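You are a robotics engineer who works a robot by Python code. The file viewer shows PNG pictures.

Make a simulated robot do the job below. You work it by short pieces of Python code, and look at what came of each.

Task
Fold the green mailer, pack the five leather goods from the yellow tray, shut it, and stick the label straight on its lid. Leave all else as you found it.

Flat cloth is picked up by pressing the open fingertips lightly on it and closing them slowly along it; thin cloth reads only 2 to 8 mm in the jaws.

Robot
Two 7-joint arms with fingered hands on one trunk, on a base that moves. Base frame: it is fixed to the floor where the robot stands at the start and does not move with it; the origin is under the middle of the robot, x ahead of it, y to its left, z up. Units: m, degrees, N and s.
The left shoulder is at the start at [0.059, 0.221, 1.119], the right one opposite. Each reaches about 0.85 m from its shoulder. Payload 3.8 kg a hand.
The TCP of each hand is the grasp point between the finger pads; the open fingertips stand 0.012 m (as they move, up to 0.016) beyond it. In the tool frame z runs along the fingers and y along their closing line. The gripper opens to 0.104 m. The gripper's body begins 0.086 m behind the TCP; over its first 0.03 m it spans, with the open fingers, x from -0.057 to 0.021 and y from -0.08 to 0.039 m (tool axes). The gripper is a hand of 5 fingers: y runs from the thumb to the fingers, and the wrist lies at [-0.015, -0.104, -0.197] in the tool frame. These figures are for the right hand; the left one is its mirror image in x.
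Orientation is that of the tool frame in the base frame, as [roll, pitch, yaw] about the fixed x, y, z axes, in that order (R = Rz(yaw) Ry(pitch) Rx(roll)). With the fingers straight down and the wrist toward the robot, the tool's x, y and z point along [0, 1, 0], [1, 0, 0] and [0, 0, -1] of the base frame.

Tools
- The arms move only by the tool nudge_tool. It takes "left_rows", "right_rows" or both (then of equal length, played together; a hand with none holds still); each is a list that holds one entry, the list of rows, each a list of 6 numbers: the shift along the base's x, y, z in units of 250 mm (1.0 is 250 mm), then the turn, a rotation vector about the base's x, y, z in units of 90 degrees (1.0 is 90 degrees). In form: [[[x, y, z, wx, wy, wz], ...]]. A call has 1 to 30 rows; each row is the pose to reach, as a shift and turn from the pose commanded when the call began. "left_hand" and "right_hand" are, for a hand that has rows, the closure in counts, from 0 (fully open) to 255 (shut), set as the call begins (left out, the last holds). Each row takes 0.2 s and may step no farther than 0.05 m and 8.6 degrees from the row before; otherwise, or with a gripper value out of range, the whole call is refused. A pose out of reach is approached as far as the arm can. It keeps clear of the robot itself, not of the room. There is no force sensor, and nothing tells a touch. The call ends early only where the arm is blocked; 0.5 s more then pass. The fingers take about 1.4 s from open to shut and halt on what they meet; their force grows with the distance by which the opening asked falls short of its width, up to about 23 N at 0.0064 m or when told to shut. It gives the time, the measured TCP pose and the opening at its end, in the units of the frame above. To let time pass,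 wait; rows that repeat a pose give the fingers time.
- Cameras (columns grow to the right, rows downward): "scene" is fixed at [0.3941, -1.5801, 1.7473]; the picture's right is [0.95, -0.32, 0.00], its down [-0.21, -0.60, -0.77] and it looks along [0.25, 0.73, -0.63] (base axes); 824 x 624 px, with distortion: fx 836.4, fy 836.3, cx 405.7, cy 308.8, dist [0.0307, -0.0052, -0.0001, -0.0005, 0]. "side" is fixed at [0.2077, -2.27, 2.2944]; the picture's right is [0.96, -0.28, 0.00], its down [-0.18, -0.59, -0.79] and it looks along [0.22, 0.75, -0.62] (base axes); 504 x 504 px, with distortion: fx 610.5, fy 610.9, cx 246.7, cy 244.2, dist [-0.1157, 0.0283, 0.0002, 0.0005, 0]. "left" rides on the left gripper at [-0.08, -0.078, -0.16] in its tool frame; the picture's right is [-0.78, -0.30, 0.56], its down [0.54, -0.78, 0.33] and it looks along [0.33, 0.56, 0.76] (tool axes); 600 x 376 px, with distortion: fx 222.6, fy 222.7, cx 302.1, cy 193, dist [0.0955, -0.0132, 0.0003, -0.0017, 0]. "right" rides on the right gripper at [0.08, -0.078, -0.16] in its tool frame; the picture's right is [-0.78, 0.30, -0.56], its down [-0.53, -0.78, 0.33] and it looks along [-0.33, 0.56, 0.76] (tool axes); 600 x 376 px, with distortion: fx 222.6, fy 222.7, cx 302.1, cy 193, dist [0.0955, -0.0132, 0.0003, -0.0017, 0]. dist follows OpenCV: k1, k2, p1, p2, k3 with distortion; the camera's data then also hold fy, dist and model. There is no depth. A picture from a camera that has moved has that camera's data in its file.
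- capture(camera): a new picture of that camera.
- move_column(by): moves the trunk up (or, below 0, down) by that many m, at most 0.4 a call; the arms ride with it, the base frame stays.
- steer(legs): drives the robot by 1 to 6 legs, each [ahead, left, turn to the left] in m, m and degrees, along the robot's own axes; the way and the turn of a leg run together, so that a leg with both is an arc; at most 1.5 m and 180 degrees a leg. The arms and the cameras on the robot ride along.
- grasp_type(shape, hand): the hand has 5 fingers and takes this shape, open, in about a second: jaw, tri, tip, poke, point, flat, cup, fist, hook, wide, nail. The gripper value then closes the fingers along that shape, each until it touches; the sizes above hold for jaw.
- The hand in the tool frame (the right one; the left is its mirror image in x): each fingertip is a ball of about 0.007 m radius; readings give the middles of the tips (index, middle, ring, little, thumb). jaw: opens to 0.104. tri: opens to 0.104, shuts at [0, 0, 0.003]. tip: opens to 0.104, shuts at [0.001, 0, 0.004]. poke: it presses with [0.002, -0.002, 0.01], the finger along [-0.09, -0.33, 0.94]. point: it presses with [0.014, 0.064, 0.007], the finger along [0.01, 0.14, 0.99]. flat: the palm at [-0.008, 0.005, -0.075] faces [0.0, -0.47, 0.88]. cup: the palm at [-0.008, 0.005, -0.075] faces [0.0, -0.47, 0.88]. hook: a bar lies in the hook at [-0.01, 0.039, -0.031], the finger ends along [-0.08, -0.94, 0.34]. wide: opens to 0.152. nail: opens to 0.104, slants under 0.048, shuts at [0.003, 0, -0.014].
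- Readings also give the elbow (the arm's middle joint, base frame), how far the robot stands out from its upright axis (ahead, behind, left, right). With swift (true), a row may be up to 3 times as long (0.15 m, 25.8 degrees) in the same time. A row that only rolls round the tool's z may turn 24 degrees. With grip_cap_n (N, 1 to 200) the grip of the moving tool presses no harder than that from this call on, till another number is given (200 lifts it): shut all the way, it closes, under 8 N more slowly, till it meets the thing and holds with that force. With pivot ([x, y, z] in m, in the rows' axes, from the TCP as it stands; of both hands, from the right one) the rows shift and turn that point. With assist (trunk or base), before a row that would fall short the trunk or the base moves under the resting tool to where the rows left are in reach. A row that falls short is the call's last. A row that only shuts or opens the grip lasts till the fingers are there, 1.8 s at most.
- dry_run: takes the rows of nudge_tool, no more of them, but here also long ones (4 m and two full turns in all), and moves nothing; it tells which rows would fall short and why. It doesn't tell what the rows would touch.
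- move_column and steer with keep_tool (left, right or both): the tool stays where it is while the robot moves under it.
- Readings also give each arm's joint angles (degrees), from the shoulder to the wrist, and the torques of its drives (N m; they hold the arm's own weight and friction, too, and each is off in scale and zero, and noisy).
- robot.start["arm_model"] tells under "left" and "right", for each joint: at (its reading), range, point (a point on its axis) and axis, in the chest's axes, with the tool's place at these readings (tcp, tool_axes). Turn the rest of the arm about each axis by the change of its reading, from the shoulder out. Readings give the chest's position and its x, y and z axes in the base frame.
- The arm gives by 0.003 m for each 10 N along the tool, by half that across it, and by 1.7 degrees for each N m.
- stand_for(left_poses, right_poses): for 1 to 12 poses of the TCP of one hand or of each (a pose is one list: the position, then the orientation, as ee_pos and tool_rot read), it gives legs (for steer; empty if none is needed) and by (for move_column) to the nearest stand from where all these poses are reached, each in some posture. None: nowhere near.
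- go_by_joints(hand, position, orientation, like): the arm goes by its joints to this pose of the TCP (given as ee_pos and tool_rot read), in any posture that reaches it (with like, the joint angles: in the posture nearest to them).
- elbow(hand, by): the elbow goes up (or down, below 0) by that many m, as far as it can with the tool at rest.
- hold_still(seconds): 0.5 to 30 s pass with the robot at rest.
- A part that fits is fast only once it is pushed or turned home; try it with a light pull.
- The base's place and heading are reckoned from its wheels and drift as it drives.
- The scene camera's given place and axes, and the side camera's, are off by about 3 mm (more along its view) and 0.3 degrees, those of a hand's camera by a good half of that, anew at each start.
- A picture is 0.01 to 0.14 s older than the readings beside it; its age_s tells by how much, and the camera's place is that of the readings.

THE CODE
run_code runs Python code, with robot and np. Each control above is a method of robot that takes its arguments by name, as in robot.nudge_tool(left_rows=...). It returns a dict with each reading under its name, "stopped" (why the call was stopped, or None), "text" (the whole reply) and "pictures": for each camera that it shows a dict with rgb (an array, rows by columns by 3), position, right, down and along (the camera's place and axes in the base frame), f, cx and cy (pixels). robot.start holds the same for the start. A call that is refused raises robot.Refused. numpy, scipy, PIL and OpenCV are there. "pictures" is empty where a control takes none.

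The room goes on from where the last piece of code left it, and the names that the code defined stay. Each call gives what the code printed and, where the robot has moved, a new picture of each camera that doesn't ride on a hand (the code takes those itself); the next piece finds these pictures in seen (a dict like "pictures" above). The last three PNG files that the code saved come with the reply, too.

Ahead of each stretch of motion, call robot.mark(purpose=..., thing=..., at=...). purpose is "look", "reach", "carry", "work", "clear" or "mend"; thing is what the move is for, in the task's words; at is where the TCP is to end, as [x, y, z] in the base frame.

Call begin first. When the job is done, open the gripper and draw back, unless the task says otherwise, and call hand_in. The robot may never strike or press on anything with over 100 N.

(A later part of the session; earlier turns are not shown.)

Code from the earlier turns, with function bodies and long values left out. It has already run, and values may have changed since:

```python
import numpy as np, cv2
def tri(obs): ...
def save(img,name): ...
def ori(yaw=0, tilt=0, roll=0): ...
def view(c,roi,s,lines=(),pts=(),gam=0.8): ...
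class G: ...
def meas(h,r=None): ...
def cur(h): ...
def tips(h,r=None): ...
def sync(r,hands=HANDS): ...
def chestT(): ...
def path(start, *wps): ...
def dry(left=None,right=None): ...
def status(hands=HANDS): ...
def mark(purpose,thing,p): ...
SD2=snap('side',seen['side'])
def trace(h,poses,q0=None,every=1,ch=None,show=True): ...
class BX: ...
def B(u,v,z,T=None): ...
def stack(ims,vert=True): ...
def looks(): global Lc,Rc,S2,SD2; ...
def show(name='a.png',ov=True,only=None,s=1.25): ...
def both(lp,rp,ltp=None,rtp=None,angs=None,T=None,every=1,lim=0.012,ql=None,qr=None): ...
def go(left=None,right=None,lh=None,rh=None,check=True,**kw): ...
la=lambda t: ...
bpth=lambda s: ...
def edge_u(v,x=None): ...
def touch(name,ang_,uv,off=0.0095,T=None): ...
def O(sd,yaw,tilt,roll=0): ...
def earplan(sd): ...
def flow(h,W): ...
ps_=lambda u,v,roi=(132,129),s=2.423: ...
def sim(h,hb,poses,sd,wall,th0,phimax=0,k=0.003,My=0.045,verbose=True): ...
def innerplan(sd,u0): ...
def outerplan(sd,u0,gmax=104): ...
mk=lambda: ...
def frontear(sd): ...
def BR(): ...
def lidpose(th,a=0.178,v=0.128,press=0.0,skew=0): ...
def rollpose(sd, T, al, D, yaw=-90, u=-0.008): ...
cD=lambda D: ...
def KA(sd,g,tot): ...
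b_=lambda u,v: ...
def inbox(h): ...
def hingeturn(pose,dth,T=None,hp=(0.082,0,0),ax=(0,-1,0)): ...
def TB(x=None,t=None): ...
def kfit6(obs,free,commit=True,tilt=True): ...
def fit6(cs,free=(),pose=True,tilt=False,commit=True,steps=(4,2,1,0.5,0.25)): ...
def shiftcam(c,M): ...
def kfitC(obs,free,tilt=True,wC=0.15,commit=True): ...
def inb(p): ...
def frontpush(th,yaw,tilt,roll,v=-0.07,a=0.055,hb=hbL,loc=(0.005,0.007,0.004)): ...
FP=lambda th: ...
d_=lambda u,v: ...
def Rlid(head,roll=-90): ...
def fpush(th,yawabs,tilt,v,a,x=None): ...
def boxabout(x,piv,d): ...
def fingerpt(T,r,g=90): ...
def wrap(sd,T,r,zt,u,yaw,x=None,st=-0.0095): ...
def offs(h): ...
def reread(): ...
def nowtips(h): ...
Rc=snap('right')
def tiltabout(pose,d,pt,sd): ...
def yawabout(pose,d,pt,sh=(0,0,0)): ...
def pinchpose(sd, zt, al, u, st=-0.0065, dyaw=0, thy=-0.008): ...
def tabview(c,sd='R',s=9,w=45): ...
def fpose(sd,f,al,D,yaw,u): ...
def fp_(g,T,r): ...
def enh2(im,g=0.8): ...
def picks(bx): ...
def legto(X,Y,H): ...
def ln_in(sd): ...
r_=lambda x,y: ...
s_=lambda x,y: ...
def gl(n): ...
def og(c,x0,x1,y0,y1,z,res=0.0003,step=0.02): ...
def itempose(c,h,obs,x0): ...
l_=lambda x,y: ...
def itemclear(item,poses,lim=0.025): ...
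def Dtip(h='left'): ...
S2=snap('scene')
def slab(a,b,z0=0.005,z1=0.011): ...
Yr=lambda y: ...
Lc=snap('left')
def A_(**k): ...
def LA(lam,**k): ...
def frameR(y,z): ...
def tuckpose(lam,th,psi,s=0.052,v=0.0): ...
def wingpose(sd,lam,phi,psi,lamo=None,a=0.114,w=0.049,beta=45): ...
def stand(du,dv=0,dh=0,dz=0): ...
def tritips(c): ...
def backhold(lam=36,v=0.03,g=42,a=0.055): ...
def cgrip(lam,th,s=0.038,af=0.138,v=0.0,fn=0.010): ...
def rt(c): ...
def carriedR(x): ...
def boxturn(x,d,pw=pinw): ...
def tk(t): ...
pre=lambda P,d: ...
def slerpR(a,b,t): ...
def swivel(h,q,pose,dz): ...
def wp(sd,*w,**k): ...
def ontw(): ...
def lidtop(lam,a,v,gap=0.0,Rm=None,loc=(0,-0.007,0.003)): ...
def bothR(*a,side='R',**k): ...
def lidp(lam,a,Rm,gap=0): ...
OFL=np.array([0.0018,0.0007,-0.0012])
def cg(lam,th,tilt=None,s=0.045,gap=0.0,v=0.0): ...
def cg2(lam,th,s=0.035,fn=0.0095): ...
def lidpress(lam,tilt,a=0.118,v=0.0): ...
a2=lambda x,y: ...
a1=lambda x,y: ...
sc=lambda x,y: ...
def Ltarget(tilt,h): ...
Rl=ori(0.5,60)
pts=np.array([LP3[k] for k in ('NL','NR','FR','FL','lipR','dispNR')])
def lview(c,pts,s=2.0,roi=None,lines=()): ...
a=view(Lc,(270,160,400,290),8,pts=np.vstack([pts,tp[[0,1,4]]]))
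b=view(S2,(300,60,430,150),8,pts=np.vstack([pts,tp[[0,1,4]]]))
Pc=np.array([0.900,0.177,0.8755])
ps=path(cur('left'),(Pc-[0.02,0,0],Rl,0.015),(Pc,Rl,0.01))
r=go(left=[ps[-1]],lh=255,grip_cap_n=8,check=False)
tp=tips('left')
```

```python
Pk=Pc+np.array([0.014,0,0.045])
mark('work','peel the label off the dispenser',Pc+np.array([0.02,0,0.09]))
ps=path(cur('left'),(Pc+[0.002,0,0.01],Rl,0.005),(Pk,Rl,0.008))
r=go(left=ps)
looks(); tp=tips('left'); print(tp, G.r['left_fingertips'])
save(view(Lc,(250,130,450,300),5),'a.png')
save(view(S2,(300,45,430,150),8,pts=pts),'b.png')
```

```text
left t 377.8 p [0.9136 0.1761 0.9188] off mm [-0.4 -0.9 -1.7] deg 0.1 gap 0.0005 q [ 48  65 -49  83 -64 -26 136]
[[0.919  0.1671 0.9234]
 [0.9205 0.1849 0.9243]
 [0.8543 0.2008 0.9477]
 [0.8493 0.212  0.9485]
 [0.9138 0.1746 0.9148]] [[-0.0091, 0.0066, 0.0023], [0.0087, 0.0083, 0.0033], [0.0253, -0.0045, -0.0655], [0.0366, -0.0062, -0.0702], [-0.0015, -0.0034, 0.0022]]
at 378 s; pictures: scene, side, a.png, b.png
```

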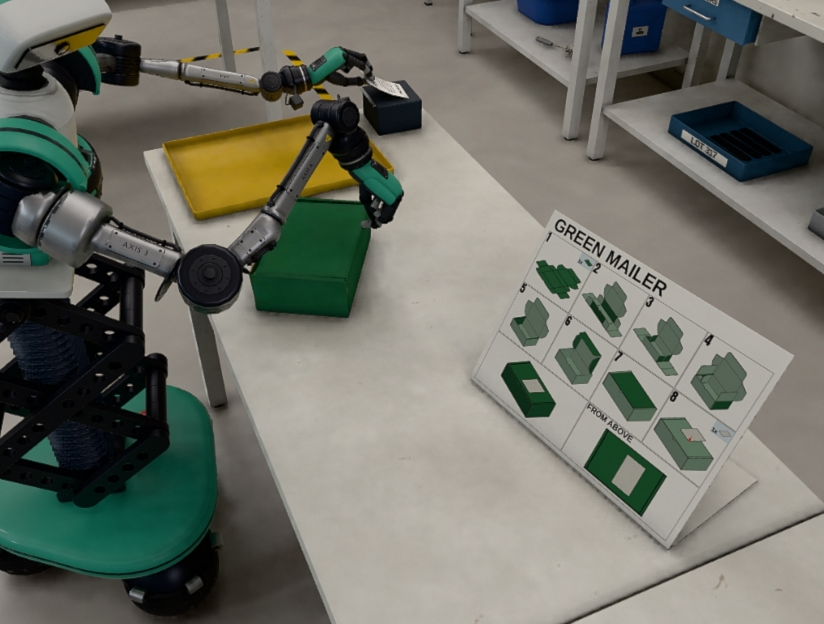

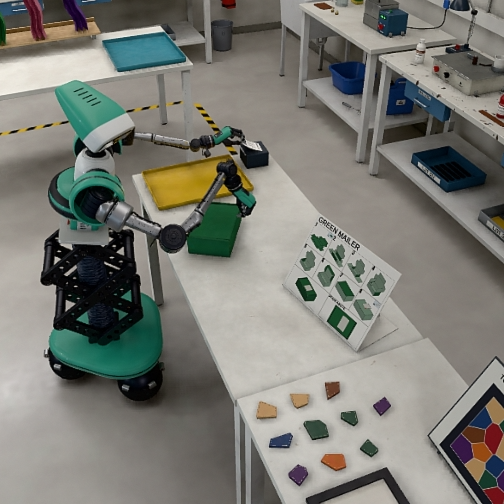

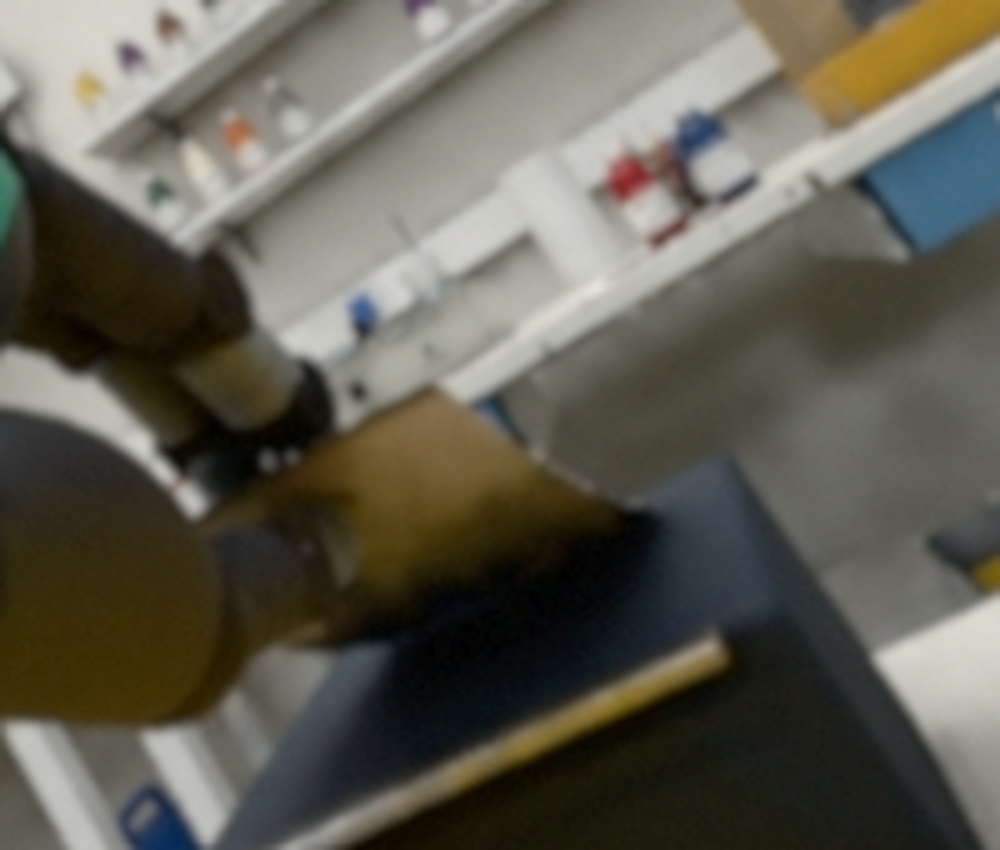

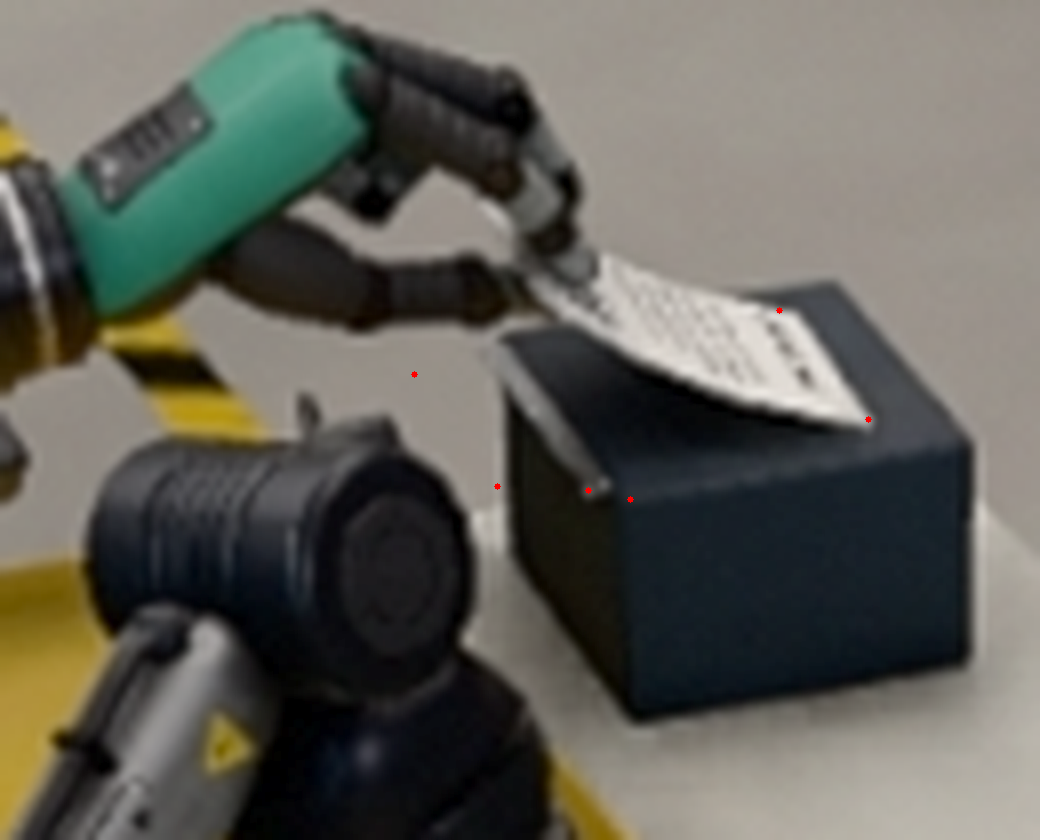

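```python
byaw=BX.x[2]
HV=(B(-0.040,-0.019,0.078+0.105),ori(byaw,68))
LPs=path(cur('left'),((0.916,0.177,0.965),Rl,0.015),((0.89,0.165,1.0),ori(0,62),0.022),((0.80,0.06,1.01),ori(-7,64),0.035),((0.70,-0.14,1.005),ori(-17,66),0.038),(HV[0]+[0.01,0.05,0.008],ori(byaw+2,68),0.035),(HV[0],HV[1],0.02))
RPRE=(B(0.075,-0.075,0.078+0.06),O('R',-85,12))
n=len(LPs)
RPs=path(cur('right'),(B(0.10,-0.03,0.14),O('R',-40,-3)),RPRE)
RPs=[cur('right')]*(n-len(RPs)-3)+RPs+[RPs[-1]]*3
print(n)
trace('left',LPs,every=3); trace('right',RPs[-14:],every=3)
try: both(LPs,RPs,every=3)
except Exception as e: print(e)
r=dry(LPs,RPs)
```

```text
23
0 [ 47  66 -46  84 -60 -24 132] err 0.000 0.0 elb [0.38 0.26 1.  ] wr [0.69 0.19 0.94]
3 [ 46  70 -41  91 -48 -23 120] err 0.000 0.0 elb [0.36 0.27 1.02] wr [0.68 0.19 0.99]
6 [ 36  78 -36 109 -44 -32 119] err 0.000 0.0 elb [0.33 0.29 1.04] wr [0.63 0.14 1.  ]
9 [ 30  81 -35 125 -43 -42 116] err 0.000 0.0 elb [0.32 0.29 1.05] wr [0.57 0.08 1.  ]
12 [ 30  70 -39 135 -41 -48  99] err 0.000 0.0 elb [0.34 0.27 1.  ] wr [ 0.52 -0.    0.99]
15 [ 32  53 -48 140 -45 -53  83] err 0.000 0.0 elb [0.36 0.22 0.93] wr [ 0.48 -0.08  0.99]
18 [ 32  36 -59 138 -54 -57  73] err 0.000 0.0 elb [0.37 0.15 0.87] wr [ 0.44 -0.16  0.98]
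21 [ 32  22 -66 131 -60 -57  69] err 0.000 0.0 elb [0.37 0.09 0.85] wr [ 0.41 -0.22  0.97]
22 [ 32  19 -67 129 -61 -56  69] err 0.000 0.0 elb [0.37 0.07 0.84] wr [ 0.41 -0.23  0.96]
0 [  71   30  -44   93   44 -101   43] err 0.000 0.0 elb [ 0.44 -0.58  0.99] wr [ 0.68 -0.41  1.14]
3 [ 72  43 -47 103  56 -87  29] err 0.000 0.0 elb [ 0.4  -0.63  1.01] wr [ 0.64 -0.45  1.14]
6 [ 68  53 -44 107  73 -72   6] err 0.000 0.0 elb [ 0.36 -0.67  1.02] wr [ 0.62 -0.5   1.13]
9 [ 61  59 -39 104  94 -67 -24] err 0.000 0.0 elb [ 0.33 -0.68  1.02] wr [ 0.62 -0.56  1.12]
12 [ 59  59 -36 102 100 -68 -35] err 0.000 0.0 elb [ 0.33 -0.68  1.01] wr [ 0.62 -0.58  1.11]
13 [ 59  59 -36 102 100 -68 -35] err 0.000 0.0 elb [ 0.33 -0.68  1.01] wr [ 0.62 -0.58  1.11]
0   L[] R[]
3   L[] R[]
6   L[] R[]
9   L[] R[]
12   L[] R[]
15   L[ j4 lim] R[]
18   L[] R[]
21   L[table:elbow -6] R[]
22   L[table:elbow -9] R[]
end q [ 32  19 -67 129 -61 -56  69] [ 73  65 -54 102 108 -60 -37]
dry: every row is in reach
left fingertips at the last pose, as now bent (base frame): [[0.609, -0.355, 0.989], [0.617, -0.34, 0.99], [0.563, -0.295, 1.003], [0.564, -0.282, 1.004], [0.608, -0.346, 0.979]]
right fingertips at the last pose, as now bent (base frame): [[0.681, -0.443, 0.938], [0.688, -0.461, 0.941], [0.697, -0.473, 1.002], [0.706, -0.482, 1.006], [0.693, -0.437, 0.947]]
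at 378 s; pictures: scene, side
```

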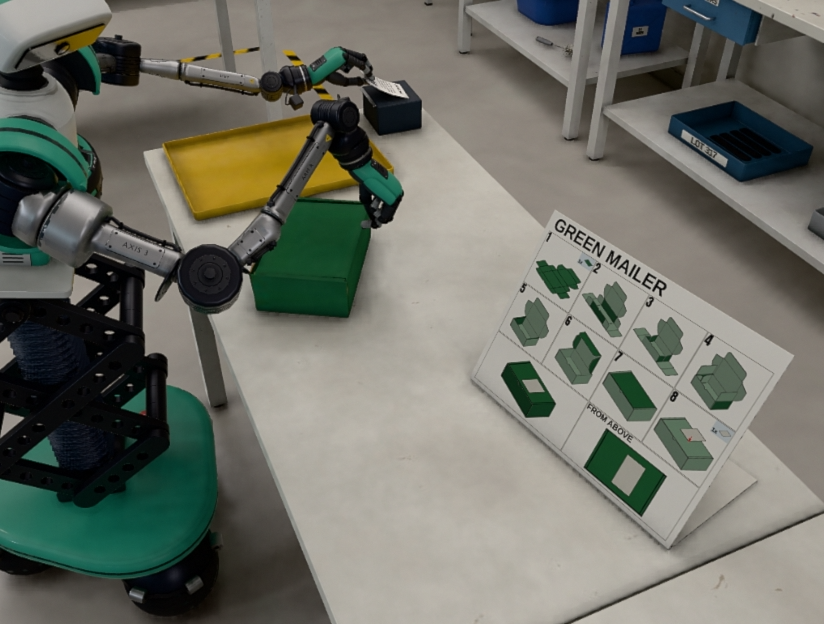

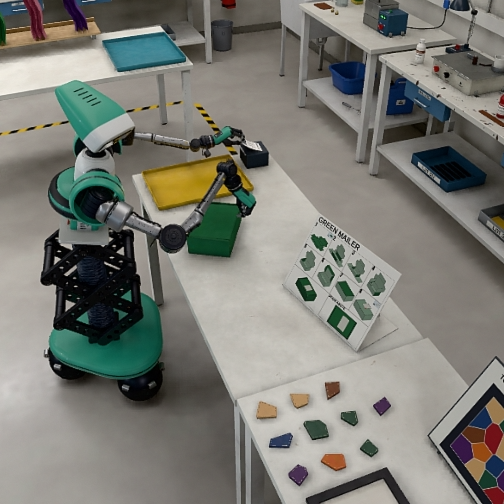

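```python
for dz in (0.08,0.11):
    cp,cR=chestT(); ch=(cp+[0,0,dz],cR)
    st0=(cur('left')[0]+[0,0,dz],Rl)
    LP_=path(st0,((0.82,0.07,1.02),ori(-7,64),0.035),((0.72,-0.14,1.01),ori(-17,66),0.038),(HV[0]+[0.01,0.05,0.008],ori(byaw+2,68),0.035),(HV[0],HV[1],0.02),(B(-0.040,-0.019,0.078+0.03),ori(byaw,68)),(B(-0.08,-0.019,0.078+0.03),ori(byaw,68)))
    print(dz); trace('left',LP_,ch=ch,every=3)
print(G.r['left_elbow'])
```

```text
0.08
0 [ 44  68 -47  90 -62 -29 134] err 0.000 0.0 elb [0.36 0.27 1.09] wr [0.67 0.17 1.01]
3 [ 33  75 -44 110 -59 -38 129] err 0.000 0.0 elb [0.33 0.28 1.1 ] wr [0.61 0.12 1.01]
6 [ 29  69 -44 121 -58 -44 117] err 0.000 0.0 elb [0.34 0.27 1.07] wr [0.56 0.04 1.  ]
9 [ 28  57 -48 127 -59 -47 103] err 0.000 0.0 elb [0.35 0.24 1.02] wr [ 0.52 -0.04  1.  ]
12 [ 26  44 -56 129 -66 -50  93] err 0.000 0.0 elb [0.34 0.19 0.97] wr [ 0.47 -0.11  0.98]
15 [ 24  31 -64 126 -74 -52  86] err 0.000 0.0 elb [0.33 0.13 0.93] wr [ 0.42 -0.18  0.97]
18 [ 24  21 -68 119 -78 -51  84] err 0.000 0.0 elb [0.34 0.08 0.91] wr [ 0.41 -0.23  0.96]
21 [ 19  25 -73 113 -93 -55 100] err 0.000 0.0 elb [0.31 0.11 0.91] wr [ 0.37 -0.22  0.89]
0.11
0 [ 43  68 -47  90 -63 -29 135] err 0.000 0.0 elb [0.36 0.26 1.11] wr [0.67 0.17 1.03]
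3 [ 31  72 -44 107 -65 -39 133] err 0.000 0.0 elb [0.34 0.28 1.12] wr [0.61 0.12 1.01]
6 [ 27  66 -45 117 -64 -44 121] err 0.000 0.0 elb [0.33 0.26 1.09] wr [0.56 0.04 1.  ]
9 [ 25  55 -49 123 -66 -46 107] err 0.000 0.0 elb [0.34 0.23 1.04] wr [ 0.52 -0.04  1.  ]
12 [ 23  43 -56 125 -73 -49  98] err 0.000 0.0 elb [0.33 0.18 0.99] wr [ 0.47 -0.11  0.98]
15 [ 21  30 -64 122 -81 -50  92] err 0.000 0.0 elb [0.32 0.13 0.95] wr [ 0.42 -0.18  0.97]
18 [ 22  21 -68 115 -84 -50  91] err 0.000 0.0 elb [0.33 0.08 0.94] wr [ 0.41 -0.23  0.96]
21 [ 19  25 -74 107 -97 -56 106] err 0.000 0.0 elb [0.31 0.1  0.94] wr [ 0.37 -0.22  0.89]
[0.3831, 0.2577, 1.0001]
at 378 s; pictures: none, as the robot has not moved
```

```python
mark('carry','the label',B(-0.04,-0.019,0.11))
r=robot.move_column(by=0.09); print(r['stopped']); sync(r); status()
looks(); tp=tips('left'); print(tp, G.r['left_fingertips'])
save(view(Lc,(250,160,450,330),5),'a.png')
save(view(S2,(300,10,430,150),7,pts=pts),'b.png')
```

```text
None
  left t 379.5 p [0.9151 0.1752 1.0069] off mm [0. 0. 0.] deg 0.0 gap 0.0002 q [ 30  38  -7  73 -60  -2  97]
  right t 379.5 p [ 0.7431 -0.3941  1.0052] off mm [0. 0. 0.] deg 0.0 gap 0.0001 q [  61   14  -31   81   25 -106   36]
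[[0.9207 0.1662 1.0106]
 [0.921  0.1838 1.0109]
 [0.8555 0.199  1.0363]
 [0.8508 0.2111 1.0367]
 [0.9153 0.1737 1.0029]] [[-0.0091, 0.0059, 0.0029], [0.0085, 0.0065, 0.0032], [0.0244, -0.0043, -0.0661], [0.0366, -0.0062, -0.0702], [-0.0015, -0.0034, 0.0022]]
at 379 s; pictures: scene, side, a.png, b.png
```

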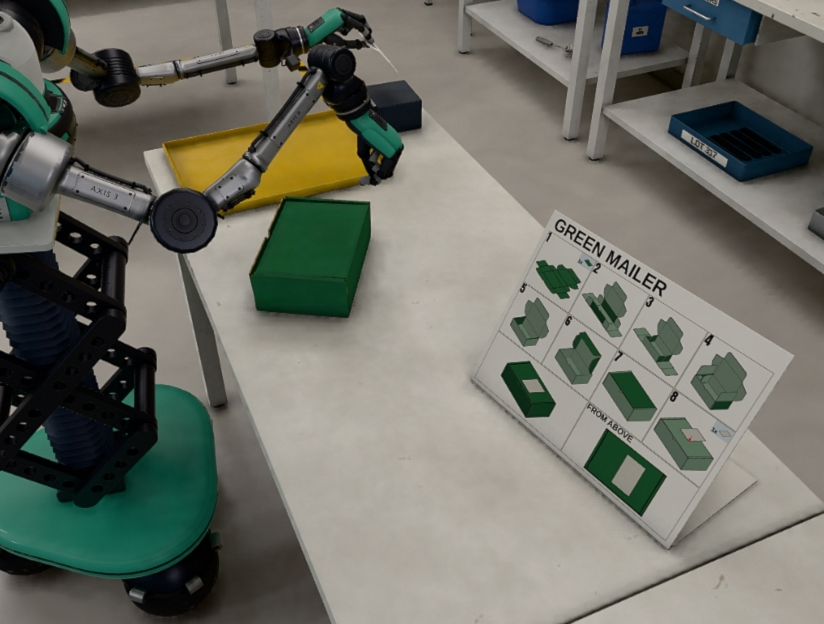

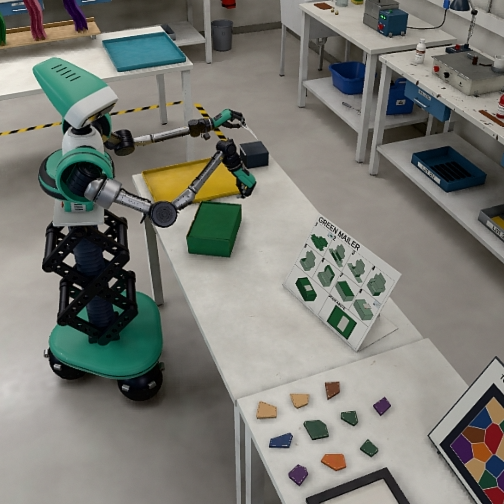

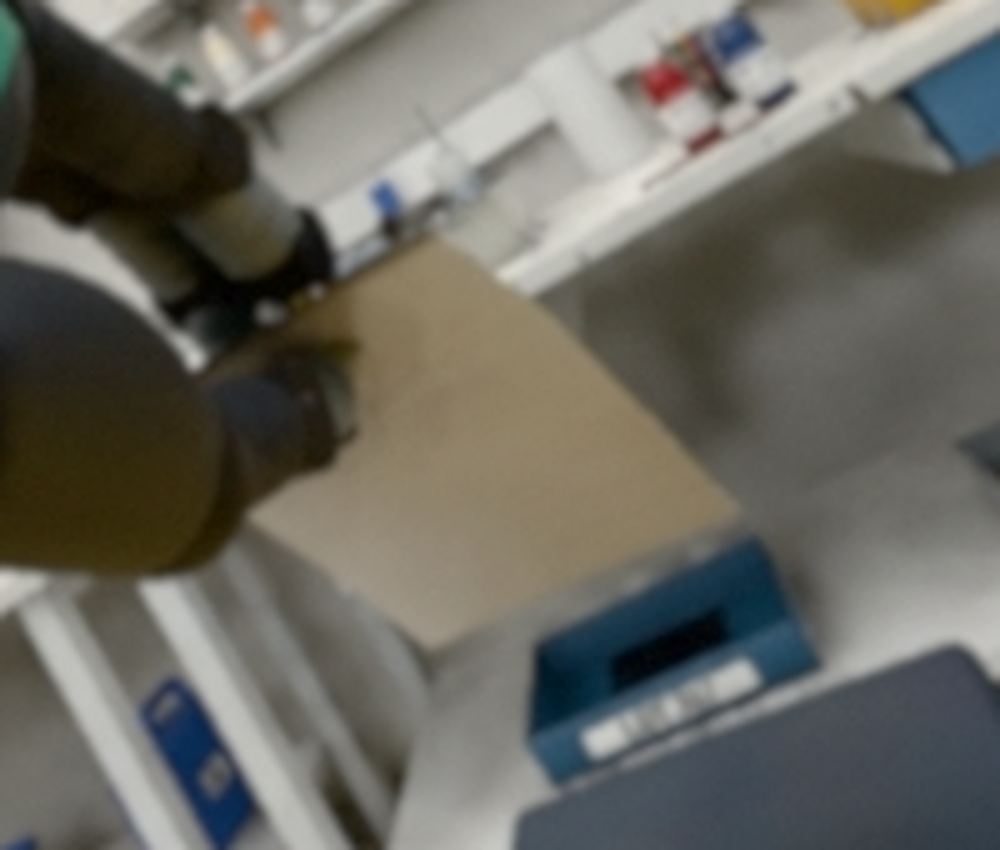

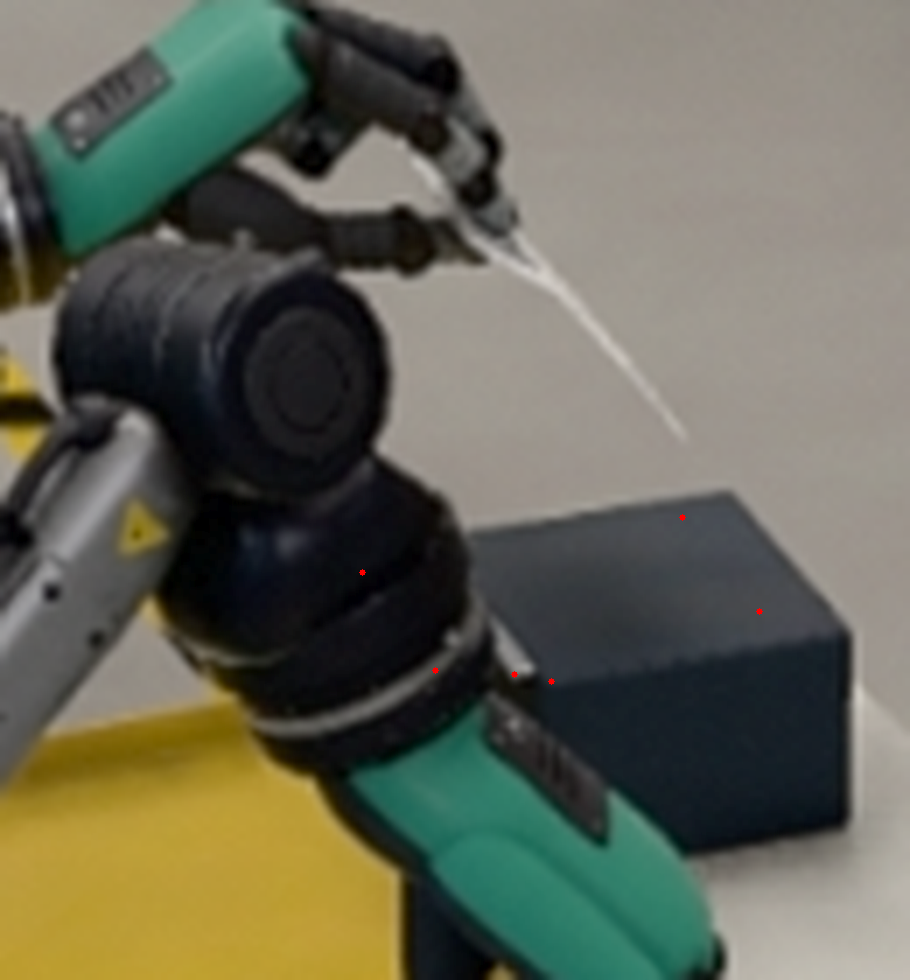

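```python
print(G.r['left_elbow'], G.r['right_elbow'])
pT,RT_=meas('left')
oFR=[(Lc,(250+742/5,160+518/5)),(S2,(300+687/7,10+441/7))]
oNR=[(Lc,(250+435/5,160+235/5)),(S2,(300+465/7,10+232/7))]
for nm_,o in (('FR',oFR),('NR',oNR)):
    t_=tri(o); print(nm_,t_)
print(BX.x,BX.a)
Xsave=np.array(BX.x).copy()
show('a.png',only=None)
```

```text
[0.3723, 0.177, 1.0019] [0.4291, -0.5068, 1.0639]
FR (array([0.9753, 0.1385, 0.9342]), [array([-3.4, -3.1]), array([-0.3,  1.8])])
NR (array([0.9038, 0.1402, 1.0146]), [array([-2.8, -1.8]), array([0.3, 1.2])])
[  0.6471  -0.3451 -25.9482] {'front': np.float64(88.86344726947165), 'back': np.float64(88.69334151128527), 'lid': np.float64(91.30665848871473), 'ebL': 89, 'efL': 89, 'topL': 90.0, 'outL': 90, 'ebR': 90, 'efR': 90, 'topR': 90.0, 'outR': 90, 'inR': 90.0, 'inL': 90.0, 'wingL': 90, 'wingR': 90, 'tuck': 88}
scene roi (225, 171, 394, 341) scale 3.200
at 379 s; pictures: a.png
```

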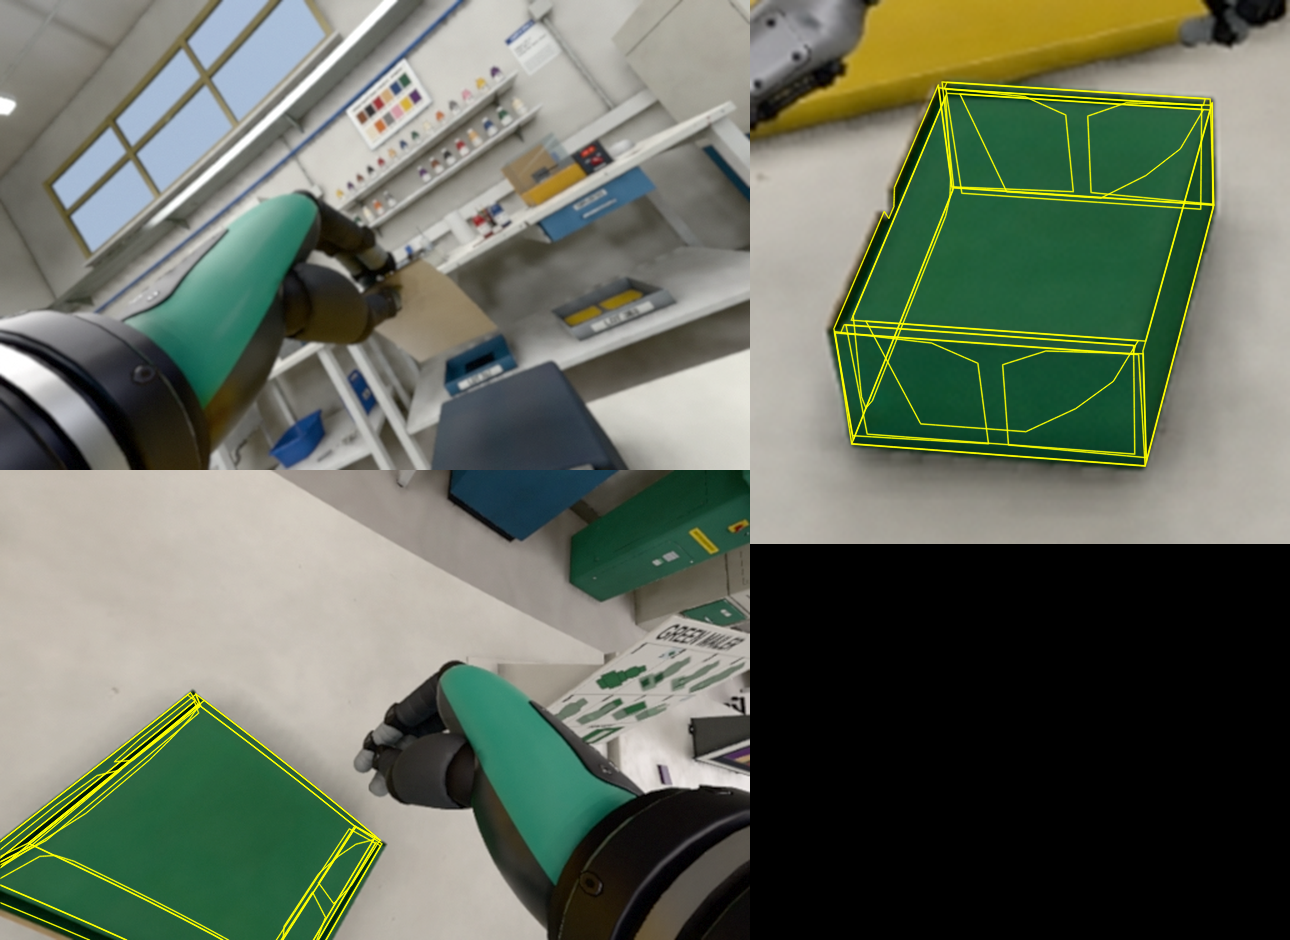

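```python
HV=(B(-0.0135,-0.022,0.078+0.085)+OFL*[1,1,0],ori(byaw,70))
LPs=path(cur('left'),((0.83,0.08,1.01),ori(-7,62),0.03),((0.73,-0.13,1.0),ori(-17,66),0.038),(HV[0]+[0.012,0.05,0.012],ori(byaw+2,70),0.035),(HV[0],HV[1],0.018))
RPRE=(B(0.088,-0.072,0.078+0.055),O('R',-85,12))
n=len(LPs)
RPs=path(cur('right'),(B(0.10,-0.045,0.165),O('R',-50,0)),RPRE)
RPs=[cur('right')]*(n-len(RPs)-3)+RPs+[RPs[-1]]*3
print(n)
trace('left',LPs,every=2)
both(LPs,RPs,every=3)
r=dry(LPs,RPs)
```

```text
20
0 [ 25  40  -9  80 -57  -5  97] err 0.000 0.0 elb [0.34 0.19 1.  ] wr [0.67 0.17 1.01]
2 [ 16  42  -8  92 -53  -9  95] err 0.000 0.0 elb [0.31 0.2  0.99] wr [0.64 0.14 1.01]
4 [ 10  41  -8 102 -53 -11  92] err 0.000 0.0 elb [0.29 0.2  0.98] wr [0.6  0.11 1.01]
6 [  6  36 -10 109 -55 -14  88] err 0.000 0.0 elb [0.27 0.18 0.96] wr [0.57 0.05 1.  ]
8 [  4  30 -15 115 -59 -16  85] err 0.000 0.0 elb [0.26 0.15 0.94] wr [0.55 0.   0.99]
10 [  2  23 -20 117 -65 -16  82] err 0.000 0.0 elb [0.24 0.12 0.93] wr [ 0.52 -0.05  0.98]
12 [ -1  15 -24 117 -78 -15  85] err 0.000 0.0 elb [0.22 0.08 0.91] wr [ 0.49 -0.1   0.97]
14 [ -1  12 -33 115 -92 -19  94] err 0.000 0.0 elb [0.22 0.06 0.91] wr [ 0.47 -0.16  0.96]
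16 [  3  11 -44 111 -98 -28  98] err 0.000 0.0 elb [0.24 0.05 0.91] wr [ 0.44 -0.21  0.95]
18 [  8  10 -50 106 -97 -32  99] err 0.000 0.0 elb [0.26 0.04 0.91] wr [ 0.44 -0.23  0.94]
19 [ 10  10 -53 104 -97 -34  99] err 0.000 0.0 elb [0.27 0.03 0.91] wr [ 0.43 -0.25  0.93]
0   L[] R[]
3   L[] R[]
6   L[] R[]
9   L[] R[]
12   L[] R[]
15   L[] R[]
18   L[] R[]
19   L[] R[]
end q [ 10  10 -53 104 -97 -34  99] [ 50  51 -42  88  97 -62 -48]
dry: every row is in reach
left fingertips at the last pose, as now bent (base frame): [[0.632, -0.367, 0.972], [0.64, -0.351, 0.973], [0.586, -0.306, 0.986], [0.587, -0.294, 0.985], [0.631, -0.358, 0.963]]
right fingertips at the last pose, as now bent (base frame): [[0.695, -0.447, 0.935], [0.702, -0.465, 0.938], [0.712, -0.478, 0.999], [0.72, -0.487, 1.003], [0.707, -0.441, 0.943]]
at 379 s; pictures: scene, side
```

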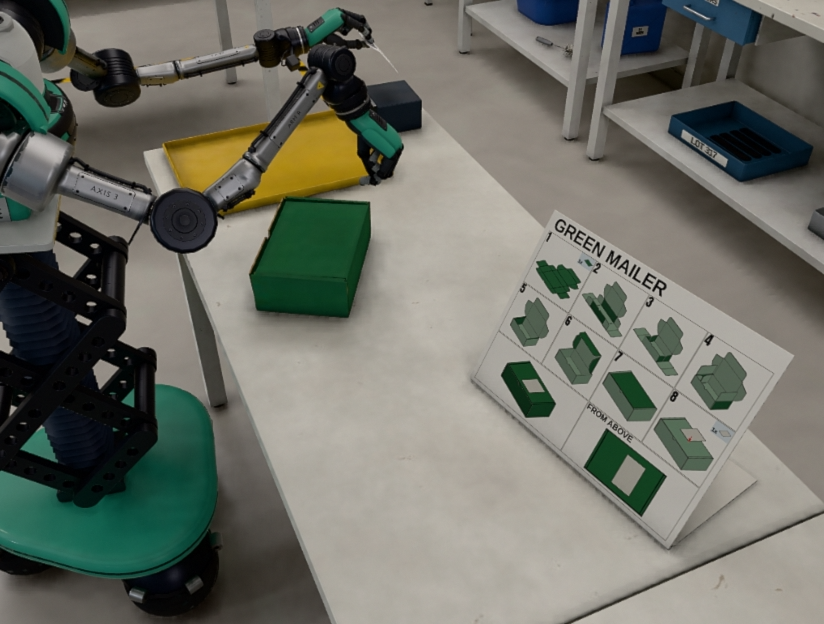

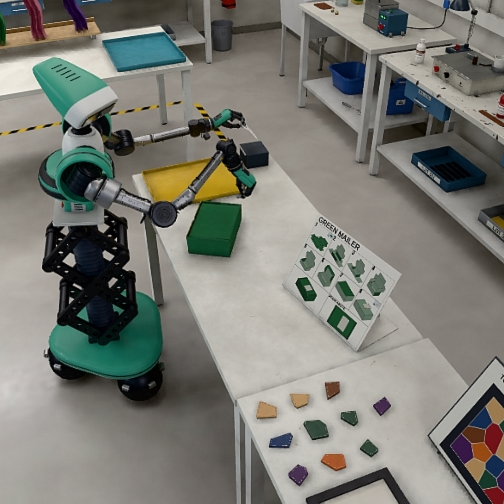

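```python
mark('carry','the label',HV[0])
r=go(LPs,RPs)
looks(); print(G.r['left_elbow'],G.r['left_fingertips']); print(inbox('left'),inbox('right'))
tgt=np.array([B(0.001+a*0.0575,-0.019+b*0.039,0.077) for a,b in ((-1,-1),(-1,1),(1,1),(1,-1))])
save(stack([view(Rc,(0,0,600,376),2,pts=tgt),view(Lc,(200,100,600,376),3,pts=tgt)]),'a.png')
save(view(S2,(230,150,400,330),6,pts=tgt),'b.png')
```

```text
left t 383.9 p [ 0.627  -0.3591  0.9679] off mm [-0.2 -0.8  2.9] deg 0.4 gap 0.0008 q [ 10  10 -54 104 -97 -35  99]
  right t 383.9 p [ 0.6953 -0.4494  0.9378] off mm [ 0.5 -1.   2.8] deg 0.4 gap 0.0001 q [ 37  34 -14  88  76 -80 -48]
[0.2772, 0.038, 0.9117] [[-0.0091, 0.0059, 0.0029], [0.0074, 0.0067, 0.0022], [0.0244, -0.0043, -0.0661], [0.0366, -0.0062, -0.0702], [-0.0012, -0.0049, 0.0023]]
(array([-0.012 , -0.0214,  0.1659]), array([[-0.0015,  0.3371,  0.9415],
       [ 1.    , -0.0044,  0.0032],
       [ 0.0052,  0.9415, -0.3371]])) (array([ 0.0889, -0.0727,  0.1358]), array([[-0.9962,  0.0839,  0.0253],
       [ 0.0874,  0.9738,  0.2099],
       [-0.007 ,  0.2113, -0.9774]]))
at 384 s; pictures: scene, side, a.png, b.png
```

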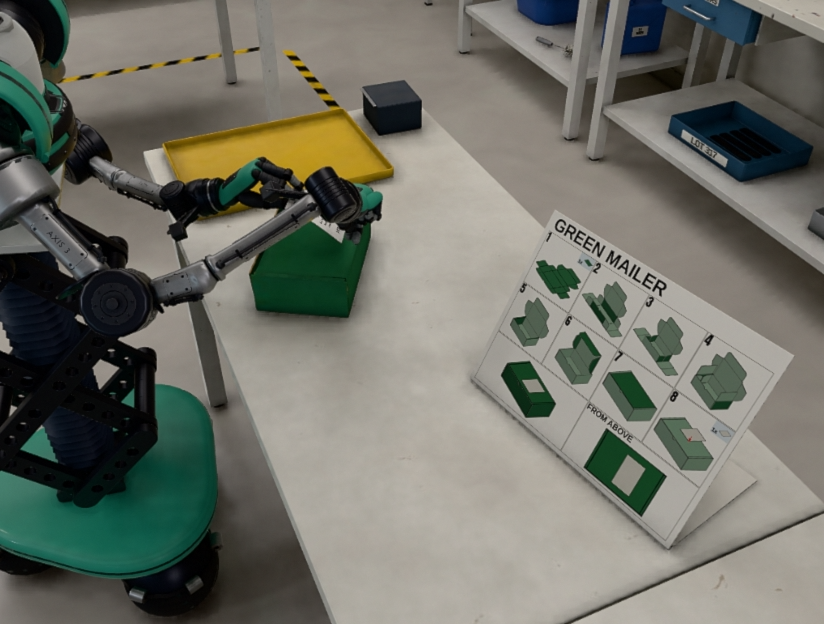

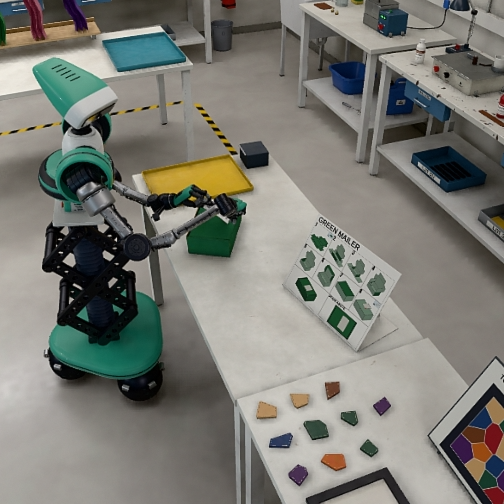

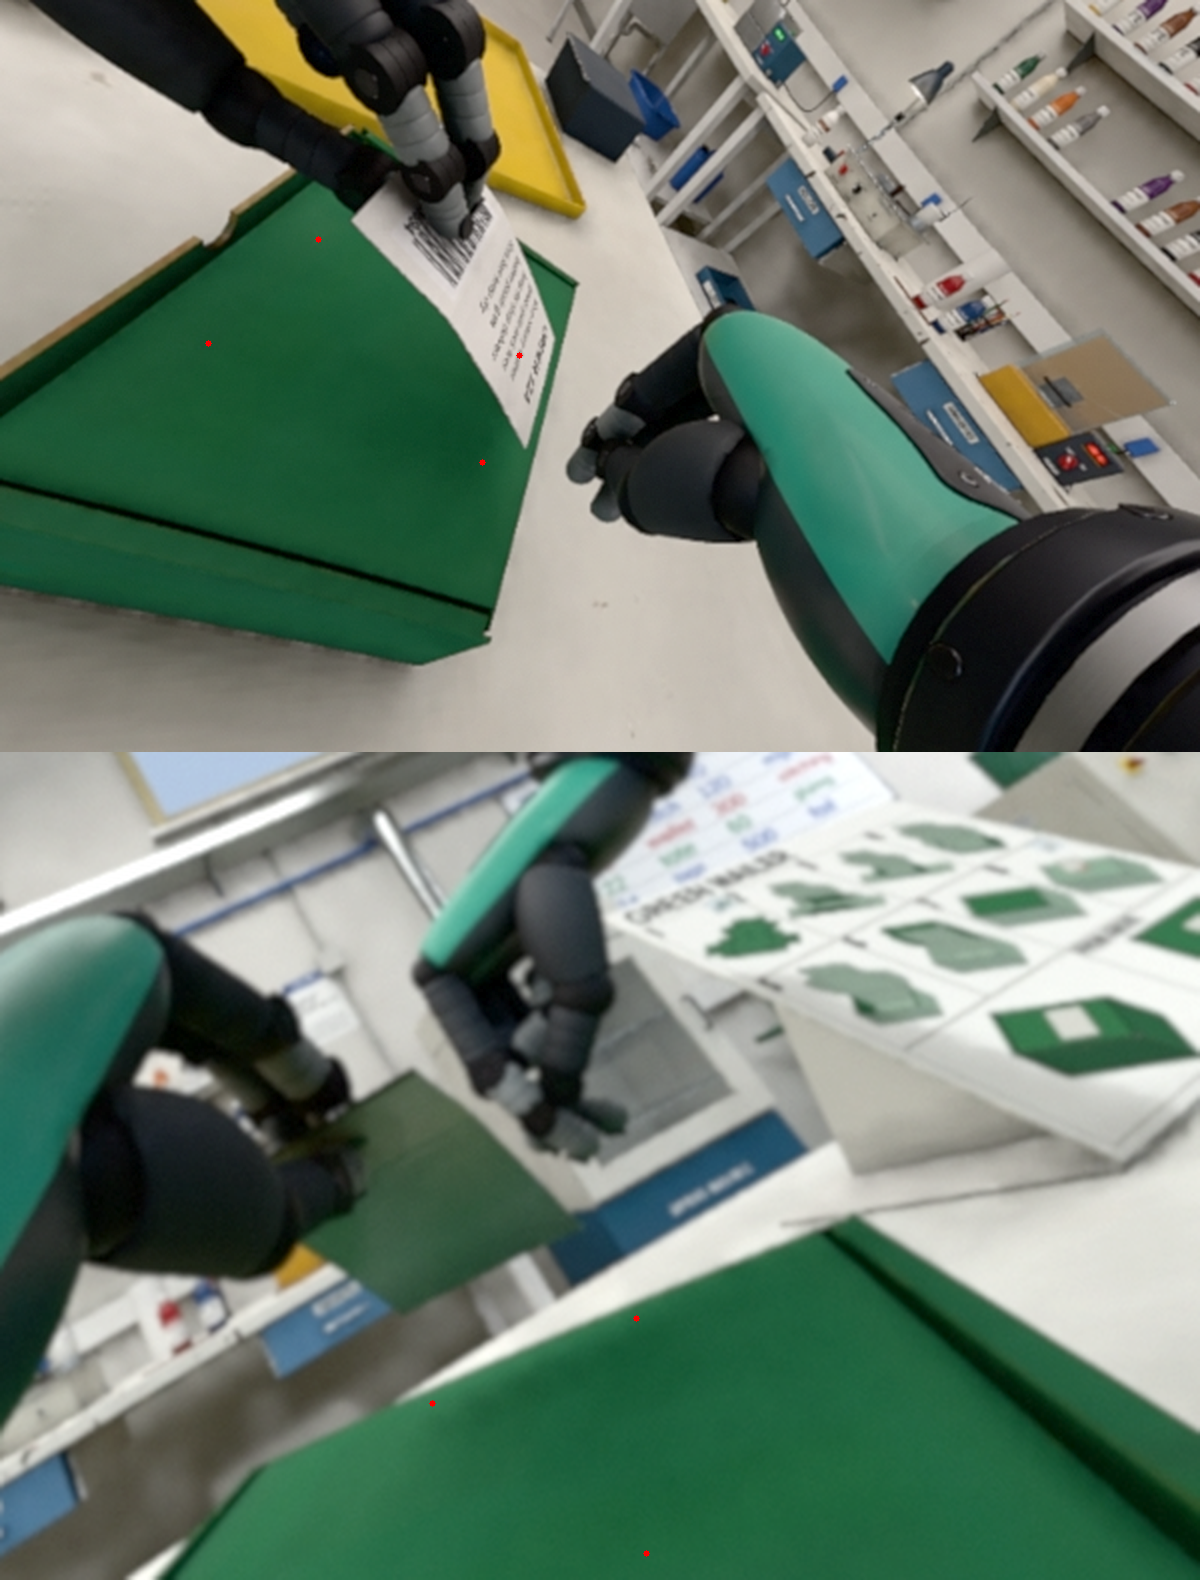

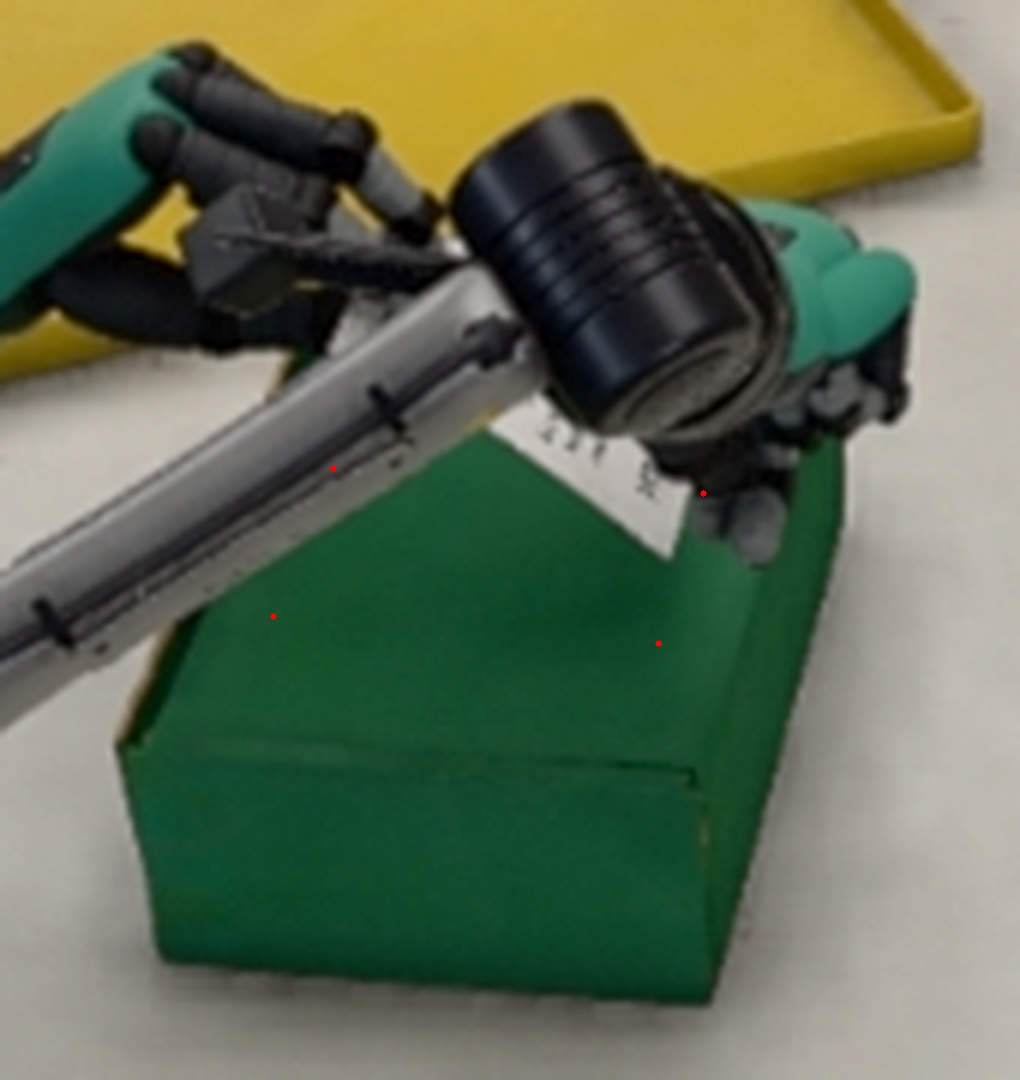

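```python
LH1,RH1,SH1=Lc,Rc,S2
save(view(Rc,(165,80,305,240),7),'a.png')
save(view(Lc,(285,195,425,305),8,gam=0.55),'b.png')
show('c.png',only=None)
```

```text
scene roi (225, 171, 394, 341) scale 3.200
at 384 s; pictures: a.png, b.png, c.png
```

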